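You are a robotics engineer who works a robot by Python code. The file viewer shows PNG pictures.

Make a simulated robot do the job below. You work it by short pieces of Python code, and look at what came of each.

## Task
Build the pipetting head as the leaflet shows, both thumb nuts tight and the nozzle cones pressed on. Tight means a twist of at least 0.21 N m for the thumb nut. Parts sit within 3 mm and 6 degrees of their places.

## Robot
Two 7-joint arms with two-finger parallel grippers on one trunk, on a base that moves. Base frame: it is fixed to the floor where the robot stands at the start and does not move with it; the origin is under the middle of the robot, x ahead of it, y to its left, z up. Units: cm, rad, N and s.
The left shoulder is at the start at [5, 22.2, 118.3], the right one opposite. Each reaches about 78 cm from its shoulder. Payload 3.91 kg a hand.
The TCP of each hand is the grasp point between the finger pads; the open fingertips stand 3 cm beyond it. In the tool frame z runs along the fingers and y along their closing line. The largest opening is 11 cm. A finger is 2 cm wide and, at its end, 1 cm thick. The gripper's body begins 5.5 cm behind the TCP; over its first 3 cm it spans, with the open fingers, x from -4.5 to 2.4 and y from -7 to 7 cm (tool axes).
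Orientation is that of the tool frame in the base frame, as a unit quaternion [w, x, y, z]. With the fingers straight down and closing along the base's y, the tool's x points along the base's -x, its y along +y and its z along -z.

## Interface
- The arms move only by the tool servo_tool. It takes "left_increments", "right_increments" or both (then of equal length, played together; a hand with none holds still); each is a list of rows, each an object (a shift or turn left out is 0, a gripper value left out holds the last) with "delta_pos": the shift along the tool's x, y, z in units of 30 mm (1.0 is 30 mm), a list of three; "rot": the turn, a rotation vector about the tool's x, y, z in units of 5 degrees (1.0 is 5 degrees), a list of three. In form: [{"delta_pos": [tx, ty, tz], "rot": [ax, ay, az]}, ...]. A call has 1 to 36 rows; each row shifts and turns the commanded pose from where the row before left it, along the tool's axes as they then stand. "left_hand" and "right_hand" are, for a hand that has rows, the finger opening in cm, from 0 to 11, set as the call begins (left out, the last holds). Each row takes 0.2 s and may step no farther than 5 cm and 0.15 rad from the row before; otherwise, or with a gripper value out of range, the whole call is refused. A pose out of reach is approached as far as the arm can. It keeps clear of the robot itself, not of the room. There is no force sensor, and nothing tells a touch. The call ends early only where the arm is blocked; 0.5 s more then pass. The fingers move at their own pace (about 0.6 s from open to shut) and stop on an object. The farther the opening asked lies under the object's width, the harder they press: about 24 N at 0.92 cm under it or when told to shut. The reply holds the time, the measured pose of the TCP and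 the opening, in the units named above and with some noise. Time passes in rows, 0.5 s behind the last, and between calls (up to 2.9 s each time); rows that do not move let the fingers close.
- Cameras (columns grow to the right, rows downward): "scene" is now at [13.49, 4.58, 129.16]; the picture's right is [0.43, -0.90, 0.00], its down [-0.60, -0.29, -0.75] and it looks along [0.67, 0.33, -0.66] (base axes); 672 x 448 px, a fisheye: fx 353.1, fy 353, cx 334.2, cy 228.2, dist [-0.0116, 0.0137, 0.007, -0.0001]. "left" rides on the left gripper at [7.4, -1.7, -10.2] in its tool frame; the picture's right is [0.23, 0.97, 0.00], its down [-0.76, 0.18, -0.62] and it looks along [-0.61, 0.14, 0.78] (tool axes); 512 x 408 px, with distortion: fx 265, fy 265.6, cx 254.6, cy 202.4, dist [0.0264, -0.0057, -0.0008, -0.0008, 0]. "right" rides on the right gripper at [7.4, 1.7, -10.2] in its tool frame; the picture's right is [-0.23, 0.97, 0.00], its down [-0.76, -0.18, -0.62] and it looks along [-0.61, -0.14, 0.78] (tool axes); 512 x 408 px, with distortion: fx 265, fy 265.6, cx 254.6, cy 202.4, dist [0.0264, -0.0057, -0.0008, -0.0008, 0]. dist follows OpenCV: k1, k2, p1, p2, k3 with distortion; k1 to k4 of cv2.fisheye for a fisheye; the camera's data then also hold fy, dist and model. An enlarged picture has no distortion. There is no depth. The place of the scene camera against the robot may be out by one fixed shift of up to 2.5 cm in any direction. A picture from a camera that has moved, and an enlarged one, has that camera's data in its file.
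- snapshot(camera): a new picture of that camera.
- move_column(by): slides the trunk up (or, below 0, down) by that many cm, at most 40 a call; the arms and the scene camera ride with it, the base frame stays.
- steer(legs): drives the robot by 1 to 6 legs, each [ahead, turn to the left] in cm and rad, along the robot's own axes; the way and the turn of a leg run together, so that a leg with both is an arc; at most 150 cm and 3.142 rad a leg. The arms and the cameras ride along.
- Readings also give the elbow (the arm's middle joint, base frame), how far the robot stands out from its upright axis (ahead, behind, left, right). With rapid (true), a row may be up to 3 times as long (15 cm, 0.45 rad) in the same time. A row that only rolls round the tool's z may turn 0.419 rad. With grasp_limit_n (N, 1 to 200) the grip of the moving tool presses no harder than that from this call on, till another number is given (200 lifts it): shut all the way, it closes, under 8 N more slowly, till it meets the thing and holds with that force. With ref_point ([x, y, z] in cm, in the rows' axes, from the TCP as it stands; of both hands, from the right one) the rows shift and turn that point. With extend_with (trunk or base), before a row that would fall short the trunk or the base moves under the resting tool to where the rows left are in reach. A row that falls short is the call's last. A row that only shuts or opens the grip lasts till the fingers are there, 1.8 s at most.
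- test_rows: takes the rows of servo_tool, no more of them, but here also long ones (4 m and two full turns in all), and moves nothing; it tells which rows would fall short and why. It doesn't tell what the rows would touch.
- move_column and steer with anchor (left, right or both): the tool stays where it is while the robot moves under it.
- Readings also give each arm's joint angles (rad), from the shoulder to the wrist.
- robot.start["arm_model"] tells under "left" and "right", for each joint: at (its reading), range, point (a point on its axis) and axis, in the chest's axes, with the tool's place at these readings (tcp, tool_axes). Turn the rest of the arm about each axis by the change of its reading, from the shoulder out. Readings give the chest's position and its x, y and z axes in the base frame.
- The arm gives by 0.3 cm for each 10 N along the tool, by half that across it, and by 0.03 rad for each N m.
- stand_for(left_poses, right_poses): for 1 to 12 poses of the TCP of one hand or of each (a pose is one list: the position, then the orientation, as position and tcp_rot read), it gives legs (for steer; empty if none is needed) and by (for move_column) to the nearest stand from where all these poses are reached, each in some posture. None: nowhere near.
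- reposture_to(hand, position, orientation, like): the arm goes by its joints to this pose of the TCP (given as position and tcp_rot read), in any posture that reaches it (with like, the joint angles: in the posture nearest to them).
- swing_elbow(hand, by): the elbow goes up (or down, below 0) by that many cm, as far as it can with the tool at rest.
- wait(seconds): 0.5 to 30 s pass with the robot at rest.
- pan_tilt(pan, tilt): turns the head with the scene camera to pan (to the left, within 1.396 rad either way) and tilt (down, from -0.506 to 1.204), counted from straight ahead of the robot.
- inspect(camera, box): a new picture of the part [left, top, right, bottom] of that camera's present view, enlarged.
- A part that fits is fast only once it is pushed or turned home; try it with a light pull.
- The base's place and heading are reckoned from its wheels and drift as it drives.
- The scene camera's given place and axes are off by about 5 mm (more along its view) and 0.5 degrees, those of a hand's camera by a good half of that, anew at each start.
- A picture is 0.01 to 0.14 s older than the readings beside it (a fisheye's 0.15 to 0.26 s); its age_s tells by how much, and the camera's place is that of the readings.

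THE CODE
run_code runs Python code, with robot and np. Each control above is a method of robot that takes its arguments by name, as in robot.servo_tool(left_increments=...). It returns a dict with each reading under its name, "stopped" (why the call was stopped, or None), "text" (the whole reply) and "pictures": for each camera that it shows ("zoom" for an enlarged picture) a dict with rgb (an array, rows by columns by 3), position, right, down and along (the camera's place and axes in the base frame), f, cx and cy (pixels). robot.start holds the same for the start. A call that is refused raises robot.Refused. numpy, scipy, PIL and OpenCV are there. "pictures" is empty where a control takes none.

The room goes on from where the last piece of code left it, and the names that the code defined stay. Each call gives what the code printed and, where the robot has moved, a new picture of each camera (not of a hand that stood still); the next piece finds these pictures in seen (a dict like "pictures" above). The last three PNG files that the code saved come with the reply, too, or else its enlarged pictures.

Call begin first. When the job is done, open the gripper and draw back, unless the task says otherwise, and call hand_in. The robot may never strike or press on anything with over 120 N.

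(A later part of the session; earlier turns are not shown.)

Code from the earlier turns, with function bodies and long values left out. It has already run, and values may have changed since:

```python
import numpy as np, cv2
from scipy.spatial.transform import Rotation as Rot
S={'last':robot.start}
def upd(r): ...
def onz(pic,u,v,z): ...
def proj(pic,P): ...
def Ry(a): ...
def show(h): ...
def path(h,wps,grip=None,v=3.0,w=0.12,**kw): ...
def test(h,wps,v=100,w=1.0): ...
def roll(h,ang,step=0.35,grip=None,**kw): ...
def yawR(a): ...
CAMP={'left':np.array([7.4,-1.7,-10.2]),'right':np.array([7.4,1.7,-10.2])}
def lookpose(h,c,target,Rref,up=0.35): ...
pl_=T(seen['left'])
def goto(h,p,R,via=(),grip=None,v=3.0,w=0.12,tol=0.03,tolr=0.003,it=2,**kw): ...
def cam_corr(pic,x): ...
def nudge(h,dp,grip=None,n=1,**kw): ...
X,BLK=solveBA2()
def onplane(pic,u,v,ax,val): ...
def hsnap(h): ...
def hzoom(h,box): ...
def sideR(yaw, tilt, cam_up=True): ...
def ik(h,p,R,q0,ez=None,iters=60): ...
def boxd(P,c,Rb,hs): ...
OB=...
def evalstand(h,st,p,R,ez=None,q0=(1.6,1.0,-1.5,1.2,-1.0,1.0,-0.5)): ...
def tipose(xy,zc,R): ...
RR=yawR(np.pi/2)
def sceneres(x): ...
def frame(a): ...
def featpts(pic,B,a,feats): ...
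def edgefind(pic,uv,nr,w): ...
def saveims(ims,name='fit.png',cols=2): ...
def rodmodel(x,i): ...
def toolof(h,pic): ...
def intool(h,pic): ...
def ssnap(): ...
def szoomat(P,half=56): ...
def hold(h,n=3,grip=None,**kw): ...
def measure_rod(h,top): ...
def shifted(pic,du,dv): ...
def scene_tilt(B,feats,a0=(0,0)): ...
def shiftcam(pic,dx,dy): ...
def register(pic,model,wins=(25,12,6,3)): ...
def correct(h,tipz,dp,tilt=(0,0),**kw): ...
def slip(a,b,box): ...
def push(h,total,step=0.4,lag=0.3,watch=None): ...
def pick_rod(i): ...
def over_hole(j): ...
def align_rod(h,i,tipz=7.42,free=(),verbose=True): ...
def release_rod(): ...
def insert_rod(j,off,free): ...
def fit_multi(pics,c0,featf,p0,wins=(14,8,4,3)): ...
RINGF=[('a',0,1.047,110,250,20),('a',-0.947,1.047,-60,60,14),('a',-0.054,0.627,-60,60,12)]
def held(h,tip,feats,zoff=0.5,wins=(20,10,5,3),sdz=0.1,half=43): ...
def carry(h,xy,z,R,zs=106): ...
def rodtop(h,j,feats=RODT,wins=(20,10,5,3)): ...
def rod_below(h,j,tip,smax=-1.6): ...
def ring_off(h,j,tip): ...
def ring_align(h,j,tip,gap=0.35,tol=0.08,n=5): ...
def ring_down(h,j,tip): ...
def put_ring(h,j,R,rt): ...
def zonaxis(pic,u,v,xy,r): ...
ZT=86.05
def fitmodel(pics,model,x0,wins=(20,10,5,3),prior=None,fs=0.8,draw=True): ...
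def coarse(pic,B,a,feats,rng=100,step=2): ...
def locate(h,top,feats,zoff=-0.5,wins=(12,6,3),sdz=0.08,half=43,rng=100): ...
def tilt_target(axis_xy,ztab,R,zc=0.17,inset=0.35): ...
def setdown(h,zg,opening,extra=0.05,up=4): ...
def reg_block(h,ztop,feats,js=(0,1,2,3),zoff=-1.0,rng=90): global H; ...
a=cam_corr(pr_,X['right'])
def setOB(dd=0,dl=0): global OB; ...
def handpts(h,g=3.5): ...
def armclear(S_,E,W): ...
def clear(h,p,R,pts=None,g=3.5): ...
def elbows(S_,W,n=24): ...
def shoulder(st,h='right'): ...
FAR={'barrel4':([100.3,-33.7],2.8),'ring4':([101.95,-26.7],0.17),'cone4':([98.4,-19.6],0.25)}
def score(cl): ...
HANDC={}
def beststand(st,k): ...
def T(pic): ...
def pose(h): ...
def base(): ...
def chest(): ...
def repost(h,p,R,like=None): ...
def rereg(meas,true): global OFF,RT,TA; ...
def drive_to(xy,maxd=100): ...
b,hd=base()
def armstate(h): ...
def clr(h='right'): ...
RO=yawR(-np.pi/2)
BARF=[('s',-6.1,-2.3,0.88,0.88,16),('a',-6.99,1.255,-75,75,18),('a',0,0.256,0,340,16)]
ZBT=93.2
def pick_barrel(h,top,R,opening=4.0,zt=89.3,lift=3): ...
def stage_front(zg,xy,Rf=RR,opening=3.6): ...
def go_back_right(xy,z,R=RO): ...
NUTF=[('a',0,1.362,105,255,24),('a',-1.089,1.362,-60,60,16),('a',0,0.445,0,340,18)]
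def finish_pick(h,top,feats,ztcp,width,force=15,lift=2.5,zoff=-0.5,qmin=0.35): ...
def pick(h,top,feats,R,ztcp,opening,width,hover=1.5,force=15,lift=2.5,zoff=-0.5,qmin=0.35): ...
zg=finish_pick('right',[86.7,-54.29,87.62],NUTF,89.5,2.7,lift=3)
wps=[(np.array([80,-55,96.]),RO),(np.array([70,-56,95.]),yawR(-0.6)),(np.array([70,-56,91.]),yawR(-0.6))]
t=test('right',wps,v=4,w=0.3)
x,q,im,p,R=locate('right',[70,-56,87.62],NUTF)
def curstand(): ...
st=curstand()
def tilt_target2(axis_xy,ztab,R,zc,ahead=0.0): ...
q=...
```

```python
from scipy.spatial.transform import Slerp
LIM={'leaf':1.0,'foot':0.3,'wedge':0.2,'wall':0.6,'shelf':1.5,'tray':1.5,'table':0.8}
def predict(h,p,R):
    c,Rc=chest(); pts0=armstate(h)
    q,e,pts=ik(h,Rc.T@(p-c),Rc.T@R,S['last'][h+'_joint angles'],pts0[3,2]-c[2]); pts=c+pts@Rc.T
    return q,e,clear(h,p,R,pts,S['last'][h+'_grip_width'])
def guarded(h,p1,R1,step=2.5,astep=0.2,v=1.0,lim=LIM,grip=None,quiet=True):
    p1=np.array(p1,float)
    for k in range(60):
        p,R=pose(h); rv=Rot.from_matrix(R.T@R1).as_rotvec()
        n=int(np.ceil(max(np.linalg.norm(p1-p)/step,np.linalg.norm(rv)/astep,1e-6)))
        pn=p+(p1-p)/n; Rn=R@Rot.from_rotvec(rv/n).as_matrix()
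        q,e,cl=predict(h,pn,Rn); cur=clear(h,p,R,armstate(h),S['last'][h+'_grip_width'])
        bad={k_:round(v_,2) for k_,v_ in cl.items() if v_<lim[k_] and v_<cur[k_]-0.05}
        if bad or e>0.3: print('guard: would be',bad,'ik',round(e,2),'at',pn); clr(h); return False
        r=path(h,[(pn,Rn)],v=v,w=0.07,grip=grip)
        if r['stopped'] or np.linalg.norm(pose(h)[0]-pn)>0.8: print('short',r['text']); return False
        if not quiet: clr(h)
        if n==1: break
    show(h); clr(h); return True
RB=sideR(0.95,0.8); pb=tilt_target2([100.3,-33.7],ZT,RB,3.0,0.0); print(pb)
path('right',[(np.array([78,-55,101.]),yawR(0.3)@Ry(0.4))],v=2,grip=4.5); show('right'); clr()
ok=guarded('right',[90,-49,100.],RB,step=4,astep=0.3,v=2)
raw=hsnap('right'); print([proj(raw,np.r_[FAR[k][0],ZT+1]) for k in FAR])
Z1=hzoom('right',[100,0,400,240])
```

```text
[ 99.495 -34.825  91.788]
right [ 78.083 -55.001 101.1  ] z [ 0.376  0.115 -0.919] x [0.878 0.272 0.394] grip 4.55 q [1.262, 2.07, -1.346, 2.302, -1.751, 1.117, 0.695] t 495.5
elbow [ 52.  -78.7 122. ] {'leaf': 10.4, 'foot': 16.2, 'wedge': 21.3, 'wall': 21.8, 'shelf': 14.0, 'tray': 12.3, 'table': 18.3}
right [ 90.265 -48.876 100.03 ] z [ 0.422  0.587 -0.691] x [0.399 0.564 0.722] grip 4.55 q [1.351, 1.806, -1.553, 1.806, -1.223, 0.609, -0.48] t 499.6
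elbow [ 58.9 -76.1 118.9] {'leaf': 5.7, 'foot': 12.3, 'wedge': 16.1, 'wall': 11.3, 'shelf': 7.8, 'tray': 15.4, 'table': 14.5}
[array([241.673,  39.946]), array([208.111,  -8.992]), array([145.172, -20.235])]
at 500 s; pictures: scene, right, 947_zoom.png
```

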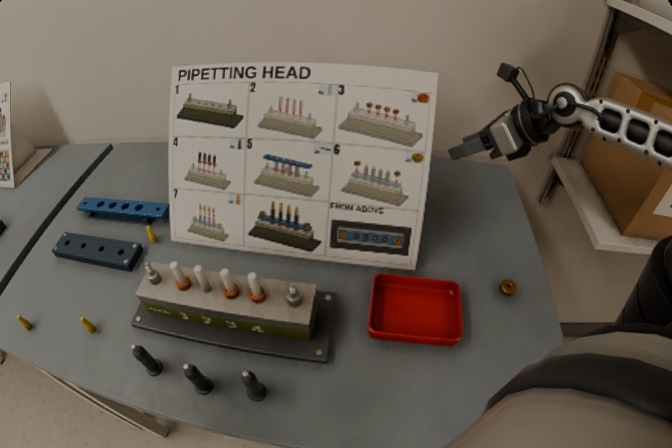

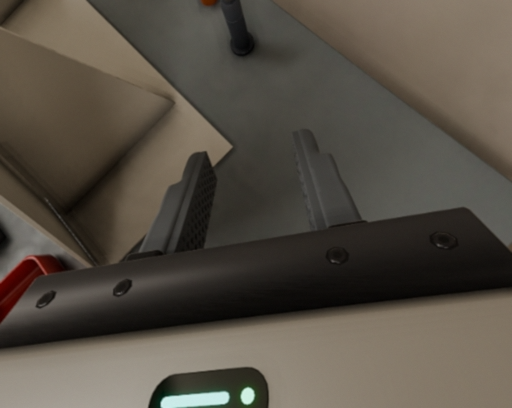

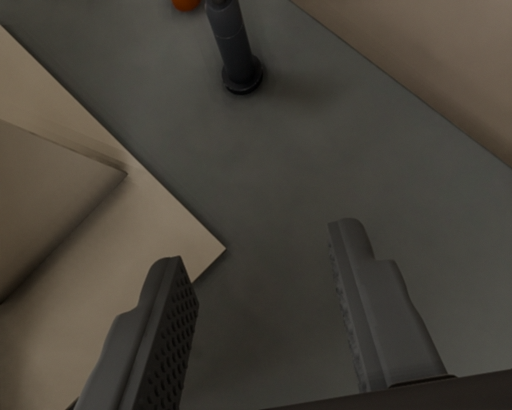

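```python
print('foot corner',onz(raw,233,148,ZT+0.3),'foot back edge',onz(raw,92,0,ZT+0.3),'foot front',onz(raw,100,265,ZT+0.3))
c=onz(raw,172,100,ZT+0.3); print('wedge base',c,onz(raw,62,214,ZT+0.3))
print('wedge edge',onplane(raw,86,63,1,c[1]),onplane(raw,0,28,1,c[1]))
c2=onz(a,224,124,ZT+0.3); print('earlier view',c2,onplane(a,135,96,1,c2[1]))
c3=onz(b,283,117,ZT+0.3); print('left view',c3,onplane(b,364,87,1,c3[1]))
print('wall',onz(raw,272,0,ZT),onz(raw,512,183,ZT))
print('barrel',onz(raw,242,46,ZT+0.3))
```

```text
foot corner [ 91.637 -41.003  86.35 ] foot back edge [ 92.646 -15.009  86.35 ] foot front [ 73.004 -39.483  86.35 ]
wedge base [ 90.781 -32.045  86.35 ] [ 73.23  -32.024  86.35 ]
wedge edge [ 88.012 -32.045  95.824] [ 86.492 -32.045 100.627]
earlier view [ 91.002 -32.492  86.35 ] [ 86.426 -32.492 101.307]
Traceback (most recent call last):
  File "code87", line 5, in <module>
    c3=onz(b,283,117,ZT+0.3); print('left view',c3,onplane(b,364,87,1,c3[1]))
  File "code2", line 31, in onz
    o,d=ray(pic,u,v); return o+d*(z-o[2])/d[2]
        ~~~^^^^^^^^^
  File "code2", line 18, in ray
    f=pic['f']; fy=pic.get('fy',f)
      ~~~^^^^^
IndexError: only integers, slices (`:`), ellipsis (`...`), numpy.newaxis (`None`) and integer or boolean arrays are valid indices
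at 500 s; pictures: none, as the robot has not moved
```

```python
b=cam_corr(pl_,X['left'])
c3=onz(b,283,117,ZT+0.3); print('left view',c3,onplane(b,364,87,1,c3[1]))
print('wall',onz(raw,272,0,ZT),onz(raw,512,183,ZT))
print('barrel',onz(raw,242,46,ZT+0.3))
A_=np.array([91.0,-19.9,86.3]); B_=np.array([84.8,-19.9,106.6]); u_=(B_-A_)/np.linalg.norm(B_-A_); n_=np.cross([0,1,0],u_); n_*=np.sign(n_[0])
OB['wedge']=((A_+B_)/2-3*n_,np.stack([u_,[0,1,0],n_],1),np.array([np.linalg.norm(B_-A_)/2,12.6,3]))
def score(cl): return min(cl['leaf'],cl['wall']+0.5,cl['wedge'],cl['table']+1.0,cl['foot']+1,cl['shelf']-2,cl['tray'])
FAR={'barrel4':([100.3,-33.7],3.0),'ring4':([101.95,-26.7],0.17),'cone4':([98.4,-19.6],0.3)}
for k,(xy,zc) in FAR.items():
    L=[]
    for yaw in np.arange(0.5,1.75,0.05):
        for tilt in np.arange(0.6,1.2,0.04):
            R=sideR(yaw,tilt); p=tilt_target2(xy,ZT,R,zc,0.0); cl=clear('right',p,R)
            if score(cl)>0.5: L.append((yaw,tilt,p,R,cl))
    HANDC[k]=L; print(k,len(L),max(score(l[4]) for l in L))
st=curstand()
for z in (118,110,106):
    for k in FAR: print(z,k,beststand((st[0],st[1],st[2],z),k))
print(clear('right',pb,RB))
```

```text
left view [91.6   -7.986 86.35 ] [ 87.399  -7.986 100.647]
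wall [106.004 -32.359  86.05 ] [106.023 -61.502  86.05 ]
barrel [100.123 -33.714  86.35 ]
barrel4 172 3.552566988131858
ring4 45 1.4101601232346583
cone4 42 1.1794749105856397
118 barrel4 (3.55, np.float64(1.0), np.float64(1.16), 135, array([ 63. , -61.5,  97.8]), {'leaf': 7.3, 'foot': 2.8, 'wedge': 3.8, 'wall': 3.1, 'shelf': 15.3, 'tray': 9.0, 'table': 3.1})
118 ring4 (0.81, np.float64(1.1), np.float64(1.08), 30, array([ 74. , -52.1, 117. ]), {'leaf': 1.6, 'foot': 0.7, 'wedge': 0.8, 'wall': 0.3, 'shelf': 18.9, 'tray': 17.5, 'table': 1.0})
118 cone4 (-3.21, np.float64(1.45), np.float64(0.72), 15, array([ 73.1, -42.7, 117.1]), {'leaf': -3.2, 'foot': 3.1, 'wedge': 0.7, 'wall': 0.9, 'shelf': 28.3, 'tray': 19.9, 'table': 4.3})
110 barrel4 (3.55, np.float64(1.0), np.float64(1.16), 120, array([ 65.4, -65.6,  95.6]), {'leaf': 7.3, 'foot': 2.8, 'wedge': 3.8, 'wall': 3.1, 'shelf': 11.8, 'tray': 10.4, 'table': 3.1})
110 ring4 (0.81, np.float64(1.1), np.float64(1.08), 30, array([ 73.3, -53.5, 115.7]), {'leaf': 2.1, 'foot': 0.7, 'wedge': 0.8, 'wall': 0.3, 'shelf': 17.8, 'tray': 17.0, 'table': 1.0})
110 cone4 (0.51, np.float64(1.55), np.float64(1.04), 105, array([ 72.9, -51.8, 102. ]), {'leaf': 0.5, 'foot': 1.2, 'wedge': 0.6, 'wall': 0.6, 'shelf': 19.5, 'tray': 8.4, 'table': 1.5})
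106 barrel4 (3.55, np.float64(1.0), np.float64(1.16), 105, array([ 66.8, -67.8,  97.6]), {'leaf': 7.3, 'foot': 2.8, 'wedge': 3.8, 'wall': 3.1, 'shelf': 9.7, 'tray': 12.0, 'table': 3.1})
106 ring4 (0.81, np.float64(1.1), np.float64(1.08), 15, array([ 72.3, -50.3, 116. ]), {'leaf': 0.8, 'foot': 0.7, 'wedge': 0.8, 'wall': 0.3, 'shelf': 21.2, 'tray': 16.0, 'table': 1.0})
106 cone4 (0.69, np.float64(1.55), np.float64(1.0), 90, array([ 73.7, -52.8, 102.5]), {'leaf': 0.7, 'foot': 1.5, 'wedge': 0.7, 'wall': 0.6, 'shelf': 18.4, 'tray': 9.2, 'table': 1.9})
{'leaf': 3.156016625092006, 'foot': 5.991590040367856, 'wedge': 4.04665079353932, 'wall': 2.033299749068675, 'shelf': 25.387874426912166, 'tray': 18.09617207283153, 'table': 6.341590040367862}
at 500 s; pictures: none, as the robot has not moved
```

```python
tp=intool('right',raw)
print('bar',[onplane(tp,*u,2,-5.5) for u in [(468,208),(40,276),(255,243)]],onplane(tp,511,243,0,2.4))
cpos,Rc=chest(); pl=cpos+Rc@np.array([42,16,0]); pl[2]=112
def gridimg(pic,p,R,ax):
    im=np.ascontiguousarray(pic['rgb']).copy()
    for val in range(-8,11,2):
        for z in range(-22,5,2):
            P=np.zeros(3); P[ax]=val; P[2]=z; u,v=proj(pic,p+R@P)
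            cv2.circle(im,(int(u),int(v)),2,(0,255,0) if (val and z) else (255,0,0),-1)
    return im
print(pl,test('left',[(pl,yawR(0.677+np.pi/2+0.45-np.pi))]))
RLa=yawR(0.677+0.45-np.pi/2)
goto('left',pl,RLa,it=0); upd(robot.pan_tilt(pan=0.45,tilt=0.35)); show('left')
p,R=pose('left'); G1=szoomat(p+[0,0,9],150); G1p=(p,R)
roll('left',-np.pi/2); show('left'); p,R=pose('left'); G2=szoomat(p+[0,0,9],150); G2p=(p,R)
saveims([gridimg(G1,*G1p,0),gridimg(G2,*G2p,1)])
```

```text
bar [array([ 2.001,  5.688, -5.5  ]), array([ 2.072, -5.721, -5.5  ]), array([ 1.975,  0.642, -5.5  ])] [ 2.4    5.495 -6.902]
[ 49.169   2.792 112.   ] every row is in reach
left [ 49.162   2.873 112.05 ] z [ 0.006 -0.002 -1.   ] x [ 0.902 -0.432  0.006] grip 3.22 q [1.808, 0.721, -1.447, 1.792, -1.33, 1.798, -0.012] t 503.1
left [ 49.241   2.723 112.14 ] z [ 0.     0.004 -1.   ] x [0.426 0.905 0.004] grip 3.22 q [1.932, 0.716, -1.593, 1.784, -1.262, 1.721, 1.541] t 504.6
at 505 s; pictures: scene, left, fit.png
```

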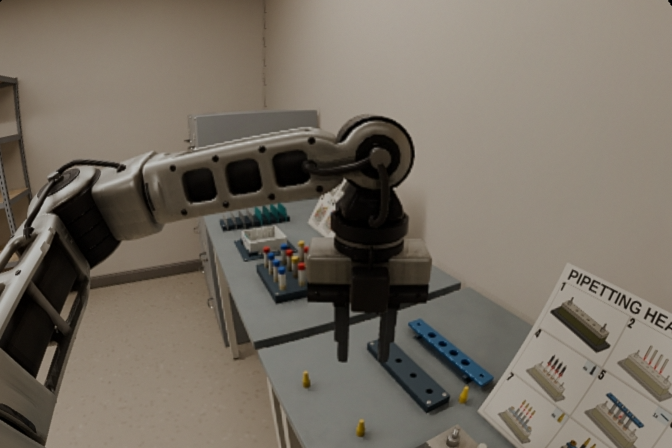

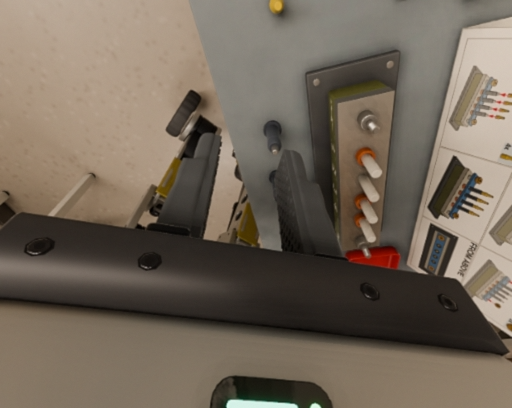

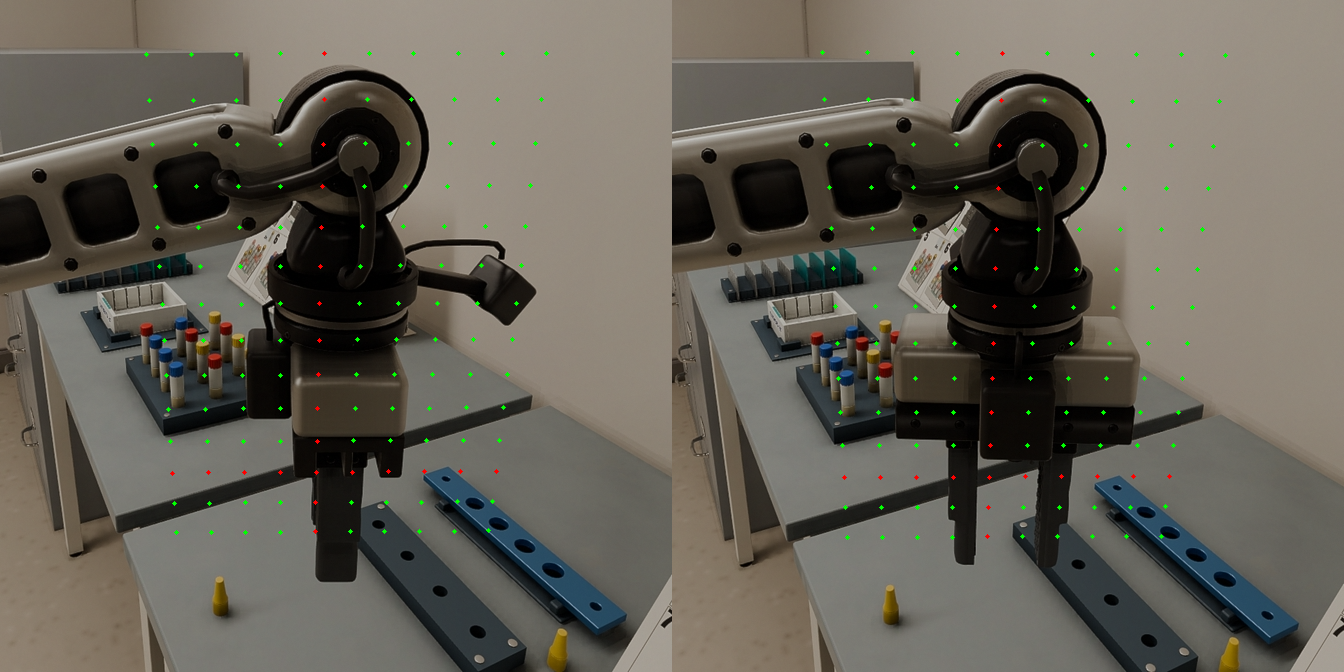

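```python
roll('left',np.pi/2); pl=cpos+Rc@np.array([27,26,0]); pl[2]=113
goto('left',pl,yawR(0.677-np.pi/2),it=0); upd(robot.pan_tilt(pan=-0.55,tilt=0.75))
def handpts(h,g=3.5):
    P=[]
    for x in (-2.4,2.4):
        for y in np.linspace(-5.85,5.85,5):
            for z in (-5.5,-8,-10.8): P.append([x,y,z])
    for y in (-1.8,1.8):
        for z in (-5.8,-8.5,-11.5): P.append([-4.5,y,z])
    nb=len(P)
    for s in (-1,1):
        for z,t in ((2.5,1),(0.5,1.6),(-5,1.7)):
            for x in (-1,1): P.append([x,s*(g/2+t),z])
    r=[0]*len(P)
    P+=[[7.9,CAMP[h][1],-11.3],[4,CAMP[h][1],-14],[0,0,-13],[0,0,-19]]; r+=[2.6,1.5,3.8,4.6]
    return np.array(P),np.array(r)
def clear(h,p,R,pts=None,g=3.5):
    P,r=handpts(h,g); P=p+P@R.T
    out={k:float((boxd(P,*o)-r).min()) for k,o in OB.items()}
    out['table']=float(min((P[:36,2]-ZT).min(),(P[-4:,2]-r[-4:]-ZT).min()))
    if pts is not None:
        ac=armclear(pts[1],pts[3],pts[5]); out={k:min(out[k],ac[k]) for k in out}
    return out
SA=np.linspace(0,1,15)[:,None]; RA=np.r_[np.full(15,5.8),np.interp(SA[:,0],[0,0.35,0.5,1],[5.3,4.8,3.9,3.7])]
for k,(xy,zc) in FAR.items():
    L=[]
    for yaw in np.arange(0.5,1.75,0.05):
        for tilt in np.arange(0.6,1.2,0.04):
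            R=sideR(yaw,tilt); p=tilt_target2(xy,ZT,R,zc,0.0); cl=clear('right',p,R)
            if score(cl)>1.0: L.append((yaw,tilt,p,R,cl))
    HANDC[k]=L; print(k,len(L),max(score(l[4]) for l in L))
st=curstand()
for z in (118,110,106):
    for k in ('ring4','cone4'): print(z,k,beststand((st[0],st[1],st[2],z),k))
print(clear('right',pb,RB))
ok=guarded('right',pb-7*RB[:,2],RB,step=3,v=1.5)
x,q,im,p,R=locate('right',[100.2,-33.7,ZBT],BARF,zoff=-3.5,half=55); print(x,q); b4=x.copy(); saveims([im])
```

```text
barrel4 195 3.67734171465915
ring4 99 1.7753144442862236
cone4 123 2.4684979361293102
118 ring4 (1.78, np.float64(1.0), np.float64(1.04), 60, array([ 73. , -57.1, 114. ]), {'leaf': 2.4, 'foot': 2.9, 'wedge': 1.8, 'wall': 1.3, 'shelf': 14.5, 'tray': 16.8, 'table': 1.6})
118 cone4 (0.28, np.float64(1.45), np.float64(1.16), 90, array([ 71.9, -50.8, 106.8]), {'leaf': 0.3, 'foot': 2.0, 'wedge': 1.2, 'wall': 2.5, 'shelf': 20.8, 'tray': 11.9, 'table': 0.6})
110 ring4 (1.78, np.float64(1.0), np.float64(1.04), 45, array([ 73.1, -56.5, 114.6]), {'leaf': 2.2, 'foot': 2.9, 'wedge': 1.8, 'wall': 1.3, 'shelf': 15.0, 'tray': 16.9, 'table': 1.6})
110 cone4 (1.76, np.float64(1.5), np.float64(1.08), 105, array([ 72.6, -53.3, 101.3]), {'leaf': 1.8, 'foot': 2.6, 'wedge': 1.8, 'wall': 2.1, 'shelf': 18.2, 'tray': 8.3, 'table': 1.3})
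106 ring4 (1.78, np.float64(1.0), np.float64(1.04), 45, array([ 72.4, -57.1, 113.2]), {'leaf': 2.4, 'foot': 2.9, 'wedge': 1.8, 'wall': 1.3, 'shelf': 14.8, 'tray': 15.6, 'table': 1.6})
106 cone4 (2.08, np.float64(1.55), np.float64(1.08), 105, array([ 73.2, -53.1,  99.3]), {'leaf': 2.1, 'foot': 2.7, 'wedge': 2.1, 'wall': 1.8, 'shelf': 18.2, 'tray': 6.5, 'table': 1.3})
{'leaf': 3.2560166250920064, 'foot': 5.9392539289386175, 'wedge': 4.394576401730108, 'wall': 2.719491902422746, 'shelf': 25.487874426912164, 'tray': 20.06005510410985, 'table': 6.550602053172014}
right [ 96.627 -38.847  96.74 ] z [ 0.421  0.586 -0.693] x [0.402 0.564 0.721] grip 4.55 q [1.356, 1.403, -1.592, 1.524, -1.391, 0.545, -0.281] t 513.4
elbow [ 67.7 -68.7 116.6] {'leaf': 2.8, 'foot': 8.2, 'wedge': 6.4, 'wall': 5.2, 'shelf': 8.9, 'tray': 20.1, 'table': 11.5}
[100.393 -33.587  93.188] 0.6060606060606061
at 513 s; pictures: scene, right, left, fit.png
```

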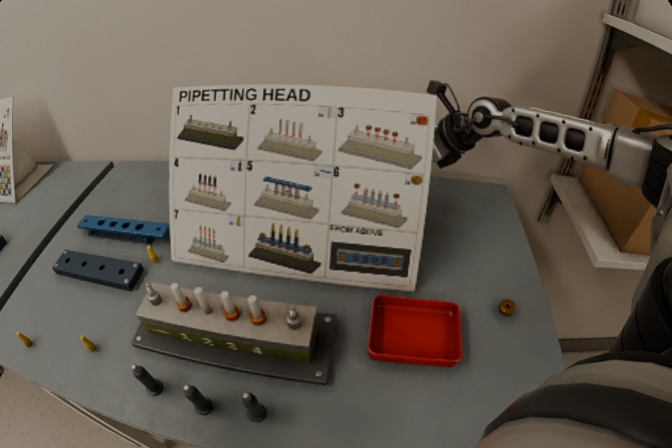

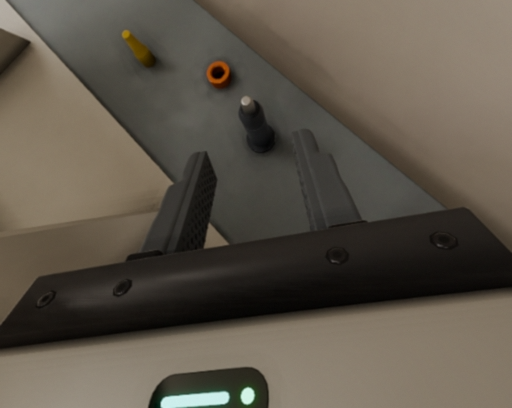

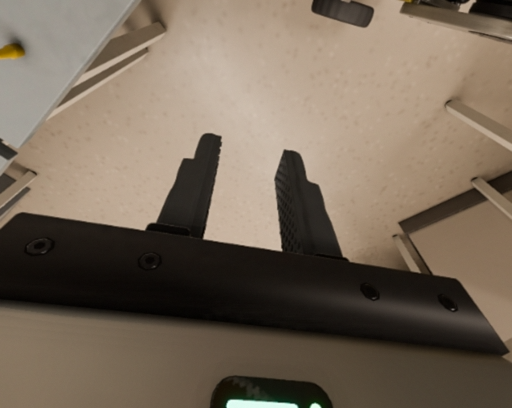

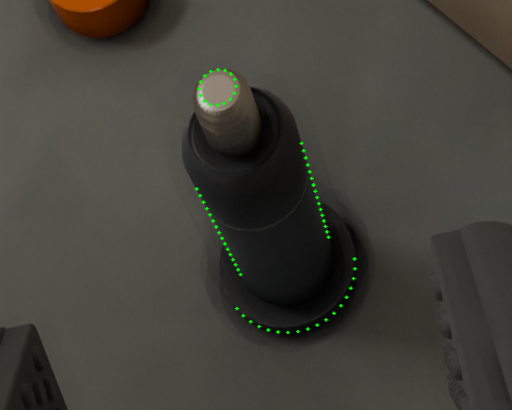

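```python
CONEF=[('s',-3.4,-2.4,0.711,0.711,8),('a',-3.56,0.711,-70,70,14),('a',0,0.367,100,260,14),('s',-1.5,-0.2,0.52,0.367,10)]
ZCT=89.62
x,q,im1,_,_=locate('right',[101.95,-26.7,87.05],RINGF); print(x,q); r4=x.copy()
x,q,im2,_,_=locate('right',[98.4,-19.6,ZCT],CONEF,zoff=-1.8); print(x,q); c4=x.copy()
raw=hsnap('right'); print('wall',onz(raw,197,0,ZT),onz(raw,440,207,ZT),'foot',onz(raw,5,0,ZT+0.3),onz(raw,170,180,ZT+0.3),'wedge',onz(raw,29,41,ZT+0.3))
pb=tilt_target2(b4,ZT,RB,3.0,0.0)
ok=guarded('right',pb-2.0*RB[:,2],RB,step=2.5,v=1.0); assert ok
x,q,im,p,R=locate('right',b4,BARF,zoff=-3.5,half=55,rng=40); print(x,q); saveims([im1,im2,im])
pb=tilt_target2(x,ZT,R,3.0,0.0); print(pb-p)
assert q>0.35 and np.linalg.norm(pb-p)<2.6
nudge('right',pb-p,n=4); clr()
hold('right',5,grip=0,grasp_limit_n=15); show('right'); zg=pose('right')[0][2]
saveims([im1,im2,im,hzoom('right',[200,110,310,198])['rgb']])
```

```text
[102.055 -26.461  86.97 ] 1.0
[ 98.57  -19.594  89.703] 0.921875
wall [106.189 -18.744  86.05 ] [105.816 -47.935  86.05 ] foot [92.444 -0.901 86.35 ] [ 91.956 -30.055  86.35 ] wedge [91.256 -7.229 86.35 ]
right [ 98.594 -35.973  93.2  ] z [ 0.421  0.581 -0.697] x [0.401 0.57  0.717] grip 4.55 q [1.295, 1.255, -1.599, 1.365, -1.361, 0.487, -0.323] t 516.3
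elbow [ 69.9 -65.2 115. ] {'leaf': 3.0, 'foot': 5.9, 'wedge': 5.1, 'wall': 3.2, 'shelf': 9.3, 'tray': 19.9, 'table': 8.0}
[100.358 -33.714  93.201] 0.6212121212121212
[ 0.852  1.125 -1.398]
elbow [ 70.6 -63.8 114.2] {'leaf': 3.2, 'foot': 5.7, 'wedge': 4.5, 'wall': 2.3, 'shelf': 9.9, 'tray': 20.0, 'table': 6.6}
right [ 99.49  -34.849  91.86 ] z [ 0.421  0.581 -0.697] x [0.401 0.57  0.717] grip 1.7 q [1.265, 1.196, -1.588, 1.29, -1.33, 0.469, -0.361] t 519.8
at 520 s; pictures: scene, right, fit.png
```

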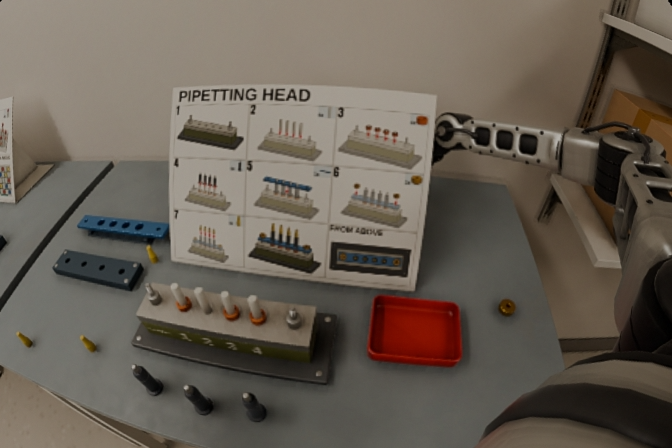

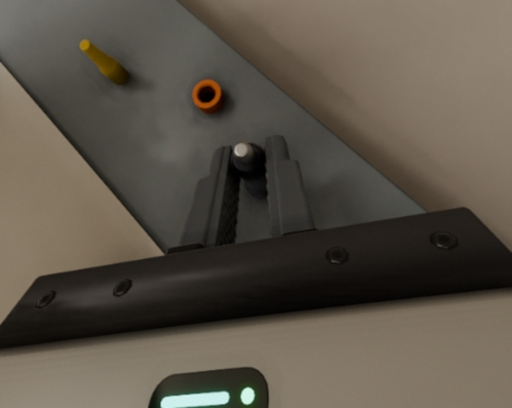

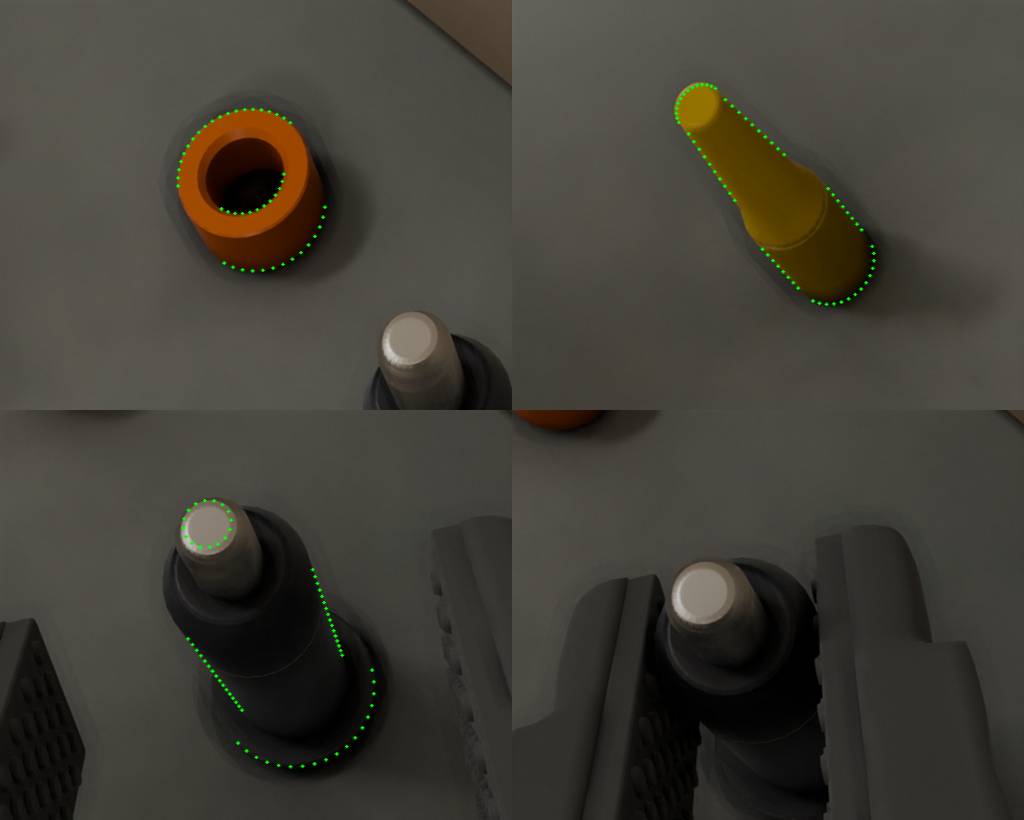

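```python
nudge('right',[0,0,1.8],n=3)
assert guarded('right',[97,-44,94],RB,step=3,v=1.2)
assert guarded('right',[90,-52.5,93.6],RB,step=4,v=1.5)
def setdown_tilt(h,zg,opening,back=7,extra=0.03):
    p=pose(h)[0]; nudge(h,[0,0,zg+0.45-p[2]],n=3)
    p=pose(h)[0]; nudge(h,[0,0,zg-extra-p[2]],n=3); show(h)
    w=S['last'][h+'_grip_width']
    hold(h,2,grip=w+0.5); hold(h,2,grip=opening); p,R=pose(h)
    nudge(h,[0,0,0.8],n=2); nudge(h,-R[:,2]*back,n=6); return p
p=setdown_tilt('right',zg,4.2); clr()
x,q,im,p,R=locate('right',[p[0]+0.85,p[1]+1.15,ZBT],BARF,zoff=-3.5,half=55); print(x,q); b4=x.copy(); saveims([im])
```

```text
right [ 96.92  -43.978  94.24 ] z [ 0.418  0.581 -0.698] x [0.408 0.567 0.716] grip 1.7 q [1.213, 1.473, -1.529, 1.463, -1.157, 0.515, -0.565] t 524.3
elbow [ 66.3 -70.4 116.5] {'leaf': 6.2, 'foot': 6.5, 'wedge': 10.6, 'wall': 5.6, 'shelf': 7.7, 'tray': 19.1, 'table': 9.0}
guard: would be {} ik 4.6 at [ 94.613 -46.819  94.027]
elbow [ 66.3 -70.4 116.5] {'leaf': 6.2, 'foot': 6.5, 'wedge': 10.6, 'wall': 5.6, 'shelf': 7.7, 'tray': 19.1, 'table': 9.0}
Traceback (most recent call last):
  File "code92", line 3, in <module>
    assert guarded('right',[90,-52.5,93.6],RB,step=4,v=1.5)
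           ~~~~~~~^^^^^^^^^^^^^^^^^^^^^^^^^^^^^^^^^^^^^^^^^
AssertionError
at 524 s; pictures: scene, right
```

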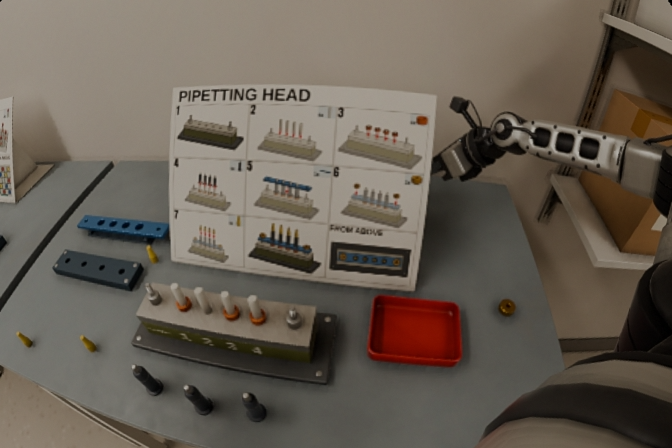

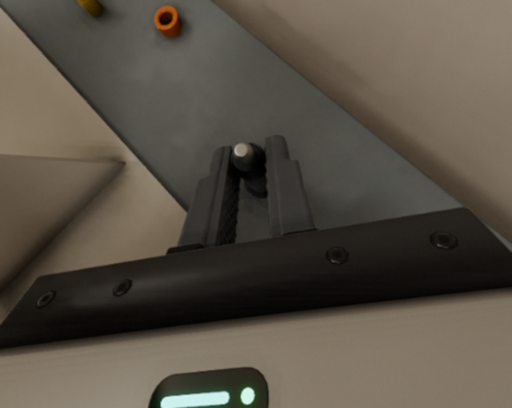

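```python
def predict(h,p,R):
    c,Rc=chest(); pts0=armstate(h); q0=S['last'][h+'_joint angles']
    q,e,pts=ik(h,Rc.T@(p-c),Rc.T@R,q0,pts0[3,2]-c[2])
    if e>0.1 or np.abs(q-np.array(q0)).max()>0.6: q,e,pts=ik(h,Rc.T@(p-c),Rc.T@R,q0,None)
    pts=c+pts@Rc.T
    return q,e,clear(h,p,R,pts,S['last'][h+'_grip_width'])
print(predict('right',np.array([94.6,-46.8,94]),RB)); print(test('right',[(np.array([90,-52.5,93.6]),RB)],v=3))
assert guarded('right',[90,-52.5,93.6],RB,step=4,v=1.5)
def setdown_tilt(h,zg,opening,back=7,extra=0.03):
    p=pose(h)[0]; nudge(h,[0,0,zg+0.45-p[2]],n=3)
    p=pose(h)[0]; nudge(h,[0,0,zg-extra-p[2]],n=3); show(h)
    w=S['last'][h+'_grip_width']
    hold(h,2,grip=w+0.5); hold(h,2,grip=opening); p,R=pose(h)
    nudge(h,[0,0,0.8],n=2); nudge(h,-R[:,2]*back,n=6); return p
p=setdown_tilt('right',zg,4.2); clr()
x,q,im,p,R=locate('right',[p[0]+0.85,p[1]+1.15,ZBT],BARF,zoff=-3.5,half=55); print(x,q); b4=x.copy(); saveims([im])
```

```text
(array([ 1.178,  1.584, -1.544,  1.562, -1.084,  0.474, -0.641]), np.float64(4.1262088395621335e-07), {'leaf': 7.23564474604292, 'foot': 6.529323057794884, 'wedge': 12.406019520410608, 'wall': 7.863895759839238, 'shelf': 7.237842954180176, 'tray': 17.011492088269893, 'table': 8.76279650516571})
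every row is in reach
right [ 89.955 -52.383  93.62 ] z [ 0.419  0.579 -0.699] x [0.409 0.568 0.715] grip 1.7 q [1.143, 1.798, -1.599, 1.71, -0.885, 0.436, -0.867] t 527.6
elbow [ 59.3 -76.  119.4] {'leaf': 10.1, 'foot': 10.3, 'wedge': 16.8, 'wall': 12.5, 'shelf': 6.4, 'tray': 14.2, 'table': 8.4}
right [ 90.152 -52.424  92.08 ] z [ 0.421  0.579 -0.698] x [0.409 0.566 0.716] grip 1.7 q [1.152, 1.772, -1.653, 1.686, -0.827, 0.4, -0.935] t 529.6
elbow [ 54.9 -77.9 122.2] {'leaf': 12.8, 'foot': 15.5, 'wedge': 20.1, 'wall': 14.8, 'shelf': 4.1, 'tray': 16.6, 'table': 12.6}
[ 90.917 -51.226  93.207] 0.6060606060606061
at 534 s; pictures: scene, right, fit.png
```

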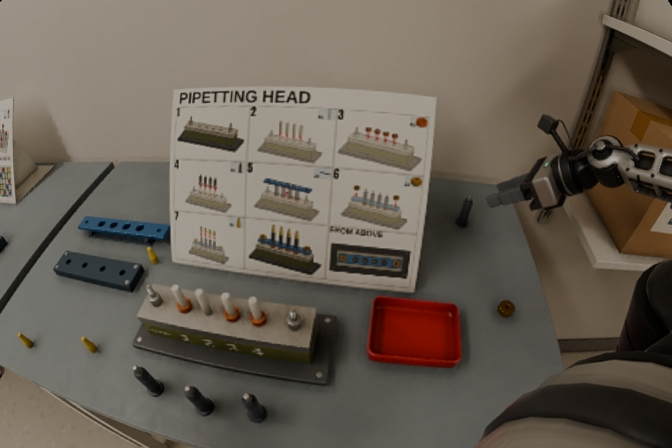

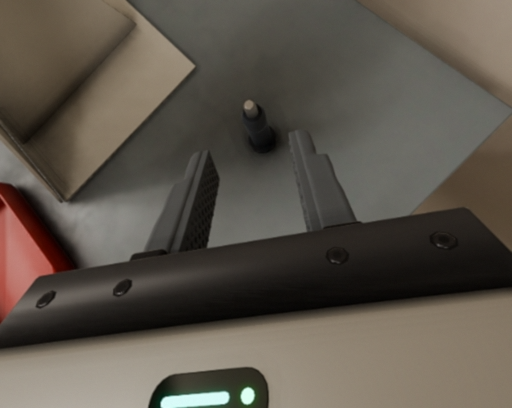

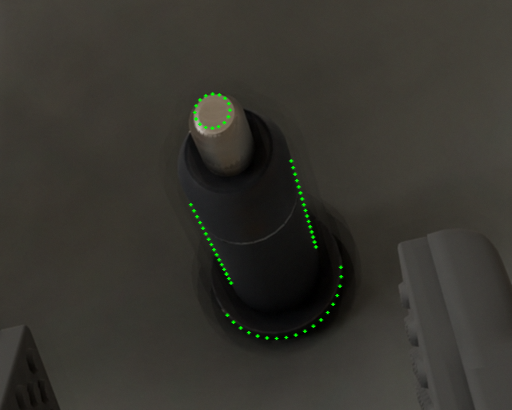

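```python
wps=[(np.array([87,-55,101.]),sideR(0.6,0.5)),(np.array([89,-54,102.]),yawR(-0.3)),(np.array([90.9,-51.5,102.]),RO)]
t=test('right',wps,v=4,w=0.3); print(t); assert 'every' in t
path('right',wps,v=1.5); show('right'); clr()
zg=pick_barrel('right',b4,RO); clr()
stage_front(zg,(50.3,1.5))
x,q,im,p,R=locate('right',[50.3,1.5,ZBT],BARF,zoff=-3.5,half=55); print(x,q); B4=x.copy(); saveims([im])
```

```text
every row is in reach
right [ 90.906 -51.518 102.06 ] z [ 0.003 -0.    -1.   ] x [-0.002 -1.     0.   ] grip 4.24 q [0.749, 1.26, -0.41, 1.438, -1.861, 1.887, 2.243] t 538.9
elbow [ 68.3 -67.1 112.5] {'leaf': 6.0, 'foot': 16.2, 'wedge': 15.2, 'wall': 9.2, 'shelf': 9.2, 'tray': 20.0, 'table': 20.7}
[ 90.957 -51.164  93.302] 0.64 [ 90.822 -51.088  97.191]
[ 91.05  -51.121  93.289] 0.53 [ 91.058 -51.205  92.461]
right [ 90.963 -51.336  92.41 ] z [ 0.003 -0.    -1.   ] x [ 0.008 -1.     0.   ] grip 1.67 q [0.538, 1.234, -0.45, 1.41, -1.876, 1.63, 2.231] t 544.8
elbow [ 67.5 -67.7 111.2] {'leaf': 5.9, 'foot': 11.4, 'wedge': 14.5, 'wall': 9.2, 'shelf': 9.3, 'tray': 18.5, 'table': 14.9}
every row is in reach
right [50.203  1.542 93.81 ] z [ 0.  0. -1.] x [0.002 1.    0.   ] grip 1.67 q [1.461, -0.251, -1.613, 1.066, -1.655, 1.504, 0.428] t 559.2
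right [50.361  1.545 92.37 ] z [-0.001  0.002 -1.   ] x [0.002 1.    0.002] grip 1.67 q [1.435, -0.253, -1.632, 1.052, -1.67, 1.48, 0.421] t 561.0
[50.326  1.712 93.283] 0.6818181818181818
at 565 s; pictures: scene, right, fit.png
```

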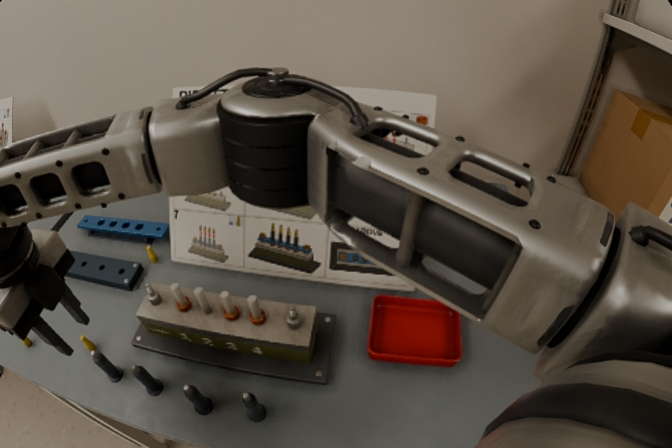

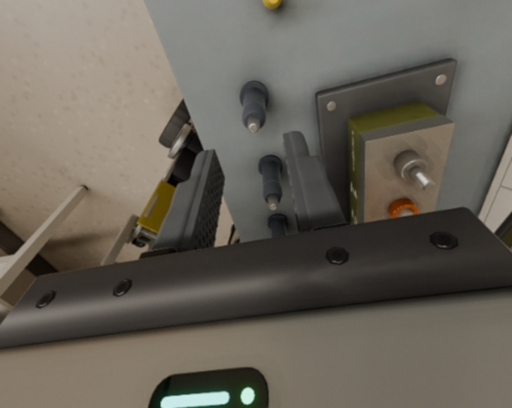

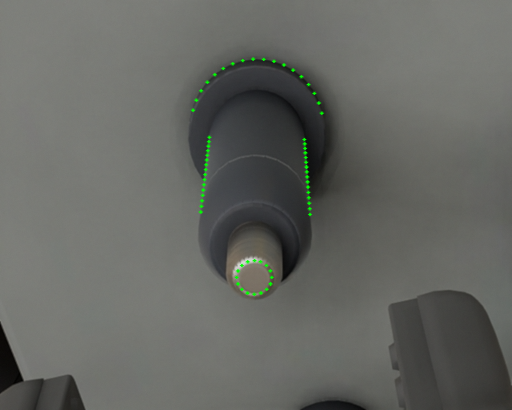

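```python
wps=[(np.array([51.5,1.5,106.]),RR),(np.array([62,-34,107.]),RR),(np.array([74,-52,112.]),yawR(0.6))]
path('right',wps,v=2.5); show('right')
cpos,Rc=chest(); c0=np.array([cpos[0],cpos[1],0])
best=None
for az in (0.3,0.8,1.2):
    pl,Rl=lookpose('left',c0+Rc@np.array([30,38,112.]),c0+Rc@np.array([8,-5,97.]),yawR(0.677+az)@Ry(-0.6),up=0.3)
    t=test('left',[(np.array(pose('left')[0]),yawR(0.677)),(pl,Rl)],v=4,w=0.3); print(pl,Rl[:,2],t[:150])
    if 'every' in t and best is None: best=(pl,Rl)
if best:
    PL0=pose('left'); path('left',[(PL0[0],yawR(0.677)),best]); show('left'); CB=hzoom('left',[130,0,390,208])
```

```text
right [ 74.381 -52.198 112.06 ] z [-0.001 -0.004 -1.   ] x [ 0.824  0.566 -0.004] grip 3.55 q [1.599, 1.698, -1.117, 2.089, -1.319, 1.99, 0.52] t 570.8
[ 28.054  -0.322 111.462] [ 0.216 -0.755 -0.619] every row is in reach
[ 28.807  -0.178 111.5  ] [ 0.134 -0.771 -0.623] every row is in reach
[ 29.372  -0.034 111.415] [ 0.072 -0.786 -0.613] every row is in reach
left [ 27.726  -0.38  111.62 ] z [ 0.218 -0.755 -0.618] x [ 0.241  0.655 -0.716] grip 3.22 q [1.77, 1.696, -1.564, 2.168, -0.574, 1.621, 1.339] t 576.0
at 576 s; pictures: scene, right, left, 1032_zoom.png
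```

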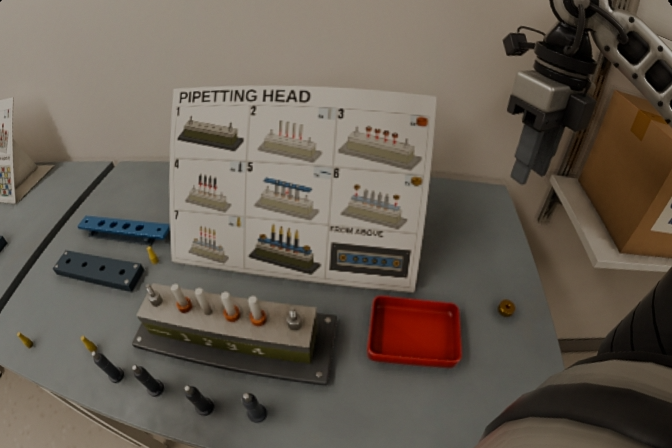

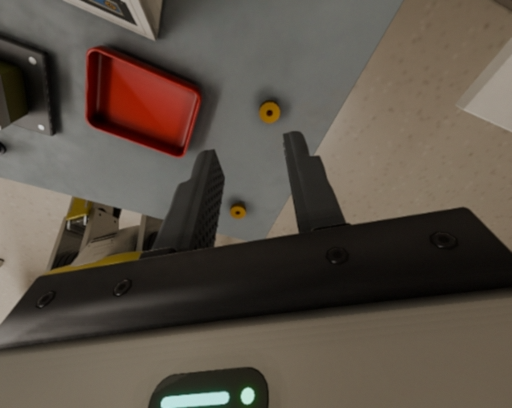

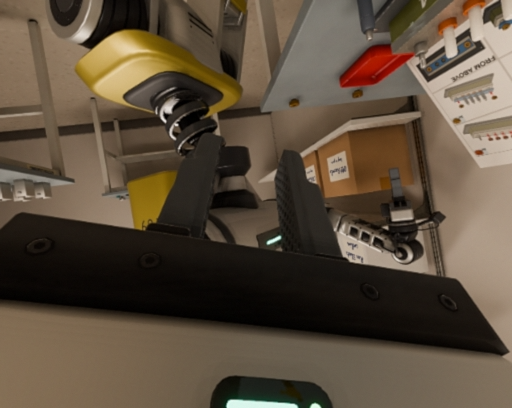

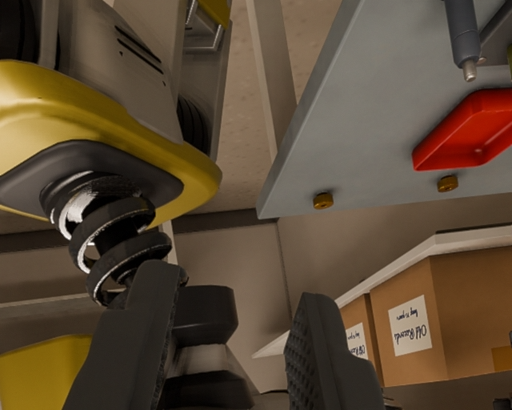

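```python
path('left',[(PL0[0],yawR(0.677)),(PL0[0],PL0[1])]); show('left')
r=upd(robot.move_column(by=-6)); print(r['stopped'],chest()[0])
if not r['stopped']: r=upd(robot.move_column(by=-5)); print(r['stopped'],chest()[0])
print(r['text']); show('right'); clr()
```

```text
left [ 31.44    1.246 112.93 ] z [ 0.002  0.006 -1.   ] x [ 0.625 -0.78  -0.004] grip 3.22 q [1.908, 1.265, -1.319, 2.337, -1.087, 1.899, -0.407] t 581.1
None [ 26.41  -36.062 112.   ]
None [ 26.459 -36.109 106.77 ]
t: 583.7
left_position: [27.48, 10.34, 101.97]
left_tcp_rot: [-0.004, 0.957, -0.289, -0.001]
left_grip_width: 3.22
left_joint angles: [1.894, 1.265, -1.306, 2.339, -1.089, 1.899, -0.4]
left_elbow: [0.85, 13.45, 110.74]
right_position: [84.43, -27.73, 100.95]
right_tcp_rot: [0.002, 0.899, 0.438, 0.0]
right_grip_width: 3.55
right_joint angles: [1.634, 1.689, -1.14, 2.087, -1.318, 2.002, 0.525]
right_elbow: [78.89, -53.17, 107.53]
trunk travel left (down, up): [-30.9, 17.3]
robot x, y, heading: [33.82, -27.27, 0.981]
stands out: [37.3, 29.3, 56.3, 58.0]
chest position: [33.86, -26.85, 106.77]
chest axes: [[0.557, 0.8305, 0.0001], [-0.8305, 0.557, -0.0001], [-0.0001, -0.0001, 1.0]]
head pan, tilt: [-0.55, 0.752]
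right [ 74.463 -52.036 100.95 ] z [ 0.001 -0.004 -1.   ] x [ 0.823  0.568 -0.002] grip 3.55 q [1.634, 1.689, -1.14, 2.087, -1.318, 2.002, 0.525] t 583.7
elbow [ 61.6 -74.6 107.5] {'leaf': 6.8, 'foot': 14.6, 'wedge': 14.7, 'wall': 21.4, 'shelf': 12.3, 'tray': 10.3, 'table': 14.9}
at 584 s; pictures: scene, right, left
```

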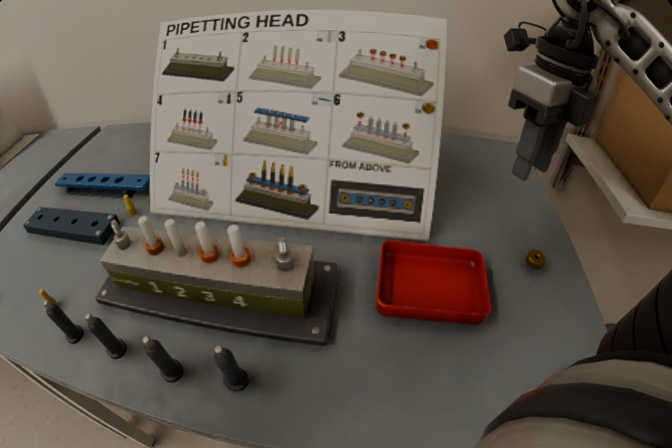

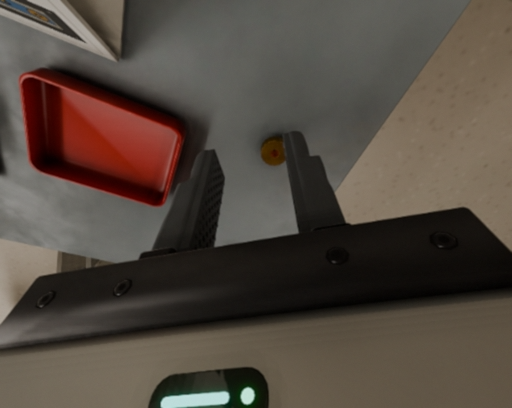

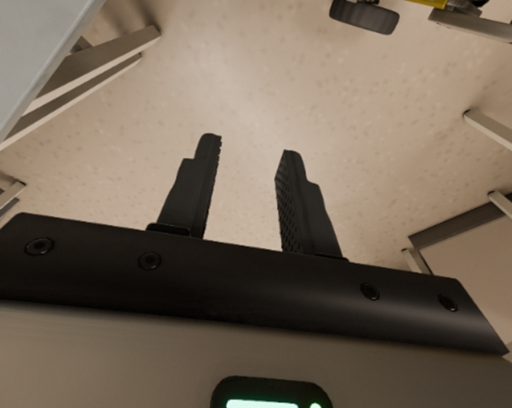

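```python
st=curstand()
for yaw in (0.9,0.95,1.0,1.05):
    for tilt in (0.88,0.96,1.04):
        R=sideR(yaw,tilt); p=tilt_target2(r4,ZT,R,0.17,0.05)
        q,e,pts,cl=evalstand('right',st,p,R,-2)
        cl=clear('right',p,R,pts,3.2)
        print(yaw,tilt,round(e,2),q.round(2),pts[3].round(0),{k:round(v,1) for k,v in cl.items() if k in('leaf','wall','table','wedge','foot')})
RG=sideR(0.97,0.98); pg=tilt_target2(r4,ZT,RG,0.17,0.05); print(pg)
path('right',[(np.array([80,-53,100.]),yawR(0.7)@Ry(0.4))],v=2,grip=3.3); clr()
assert guarded('right',[92,-48,98.],RG,step=4,astep=0.3,v=2)
assert guarded('right',pg+[-1.2,-6,4.0],RG,step=3,v=1.5)
x,q,im,p,R=locate('right',r4,RINGF); print(x,q); saveims([im])
```

```text
0.9 0.88 0.0 [ 1.45  1.07 -1.58  1.28 -1.57  0.56 -0.02] [ 72. -60. 105.] {'leaf': 1.4, 'foot': 3.7, 'wedge': 1.6, 'wall': 1.2, 'table': 3.0}
0.9 0.96 0.0 [ 1.45  1.11 -1.63  1.32 -1.58  0.43 -0.01] [ 72. -61. 105.] {'leaf': 1.9, 'foot': 3.2, 'wedge': 1.0, 'wall': 1.3, 'table': 2.3}
0.9 1.04 0.0 [ 1.45  1.13 -1.68  1.36 -1.59  0.3   0.02] [ 72. -62. 105.] {'leaf': 2.5, 'foot': 2.7, 'wedge': 0.4, 'wall': 1.4, 'table': 1.6}
0.95 0.88 0.0 [ 1.45  1.07 -1.58  1.25 -1.46  0.57 -0.17] [ 72. -60. 105.] {'leaf': 1.9, 'foot': 4.0, 'wedge': 1.9, 'wall': 1.1, 'table': 3.0}
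0.95 0.96 0.0 [ 1.45  1.1  -1.63  1.29 -1.41  0.44 -0.2 ] [ 72. -61. 105.] {'leaf': 2.5, 'foot': 3.4, 'wedge': 1.3, 'wall': 1.2, 'table': 2.3}
0.95 1.04 0.0 [ 1.45  1.13 -1.69  1.32 -1.34  0.31 -0.25] [ 72. -62. 105.] {'leaf': 3.1, 'foot': 2.9, 'wedge': 1.0, 'wall': 1.3, 'table': 1.6}
1.0 0.88 0.0 [ 1.45  1.06 -1.58  1.21 -1.34  0.58 -0.32] [ 73. -60. 105.] {'leaf': 2.3, 'foot': 4.1, 'wedge': 2.2, 'wall': 1.1, 'table': 3.0}
1.0 0.96 0.0 [ 1.45  1.1  -1.63  1.25 -1.26  0.46 -0.38] [ 72. -61. 105.] {'leaf': 3.1, 'foot': 3.5, 'wedge': 1.8, 'wall': 1.2, 'table': 2.3}
1.0 1.04 0.0 [ 1.45  1.12 -1.69  1.28 -1.12  0.33 -0.5 ] [ 72. -61. 105.] {'leaf': 3.8, 'foot': 2.9, 'wedge': 1.7, 'wall': 1.3, 'table': 1.6}
1.05 0.88 0.0 [ 1.45  1.05 -1.59  1.17 -1.23  0.6  -0.46] [ 73. -59. 105.] {'leaf': 2.8, 'foot': 4.2, 'wedge': 2.7, 'wall': 0.9, 'table': 3.0}
1.05 0.96 0.0 [ 1.45  1.09 -1.64  1.21 -1.11  0.49 -0.55] [ 72. -60. 105.] {'leaf': 3.6, 'foot': 3.6, 'wedge': 2.4, 'wall': 1.2, 'table': 2.3}
1.05 1.04 0.0 [ 1.45  1.11 -1.69  1.24 -0.93  0.38 -0.71] [ 72. -61. 105.] {'leaf': 4.3, 'foot': 2.9, 'wedge': 2.2, 'wall': 1.2, 'table': 1.6}
[101.036 -27.947  88.666]
elbow [ 56.2 -77.7 106.8] {'leaf': 8.9, 'foot': 14.7, 'wedge': 16.4, 'wall': 19.9, 'shelf': 12.9, 'tray': 11.9, 'table': 14.9}
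right [ 92.264 -48.013  98.04 ] z [ 0.47   0.689 -0.552] x [0.312 0.455 0.834] grip 3.28 q [1.688, 1.808, -1.599, 1.758, -1.155, 0.749, -0.517] t 589.0
elbow [ 58.8 -76.3 105.9] {'leaf': 6.7, 'foot': 10.3, 'wedge': 12.4, 'wall': 10.0, 'shelf': 7.4, 'tray': 16.7, 'table': 11.4}
right [ 99.913 -33.965  92.78 ] z [ 0.47   0.686 -0.556] x [0.31  0.461 0.831] grip 3.28 q [1.536, 1.3, -1.646, 1.421, -1.267, 0.506, -0.363] t 594.1
elbow [ 69.6 -66.1 106.5] {'leaf': 4.2, 'foot': 6.1, 'wedge': 4.2, 'wall': 2.3, 'shelf': 8.9, 'tray': 15.3, 'table': 6.2}
[102.117 -26.47   86.953] 1.0
at 594 s; pictures: scene, right, fit.png
```

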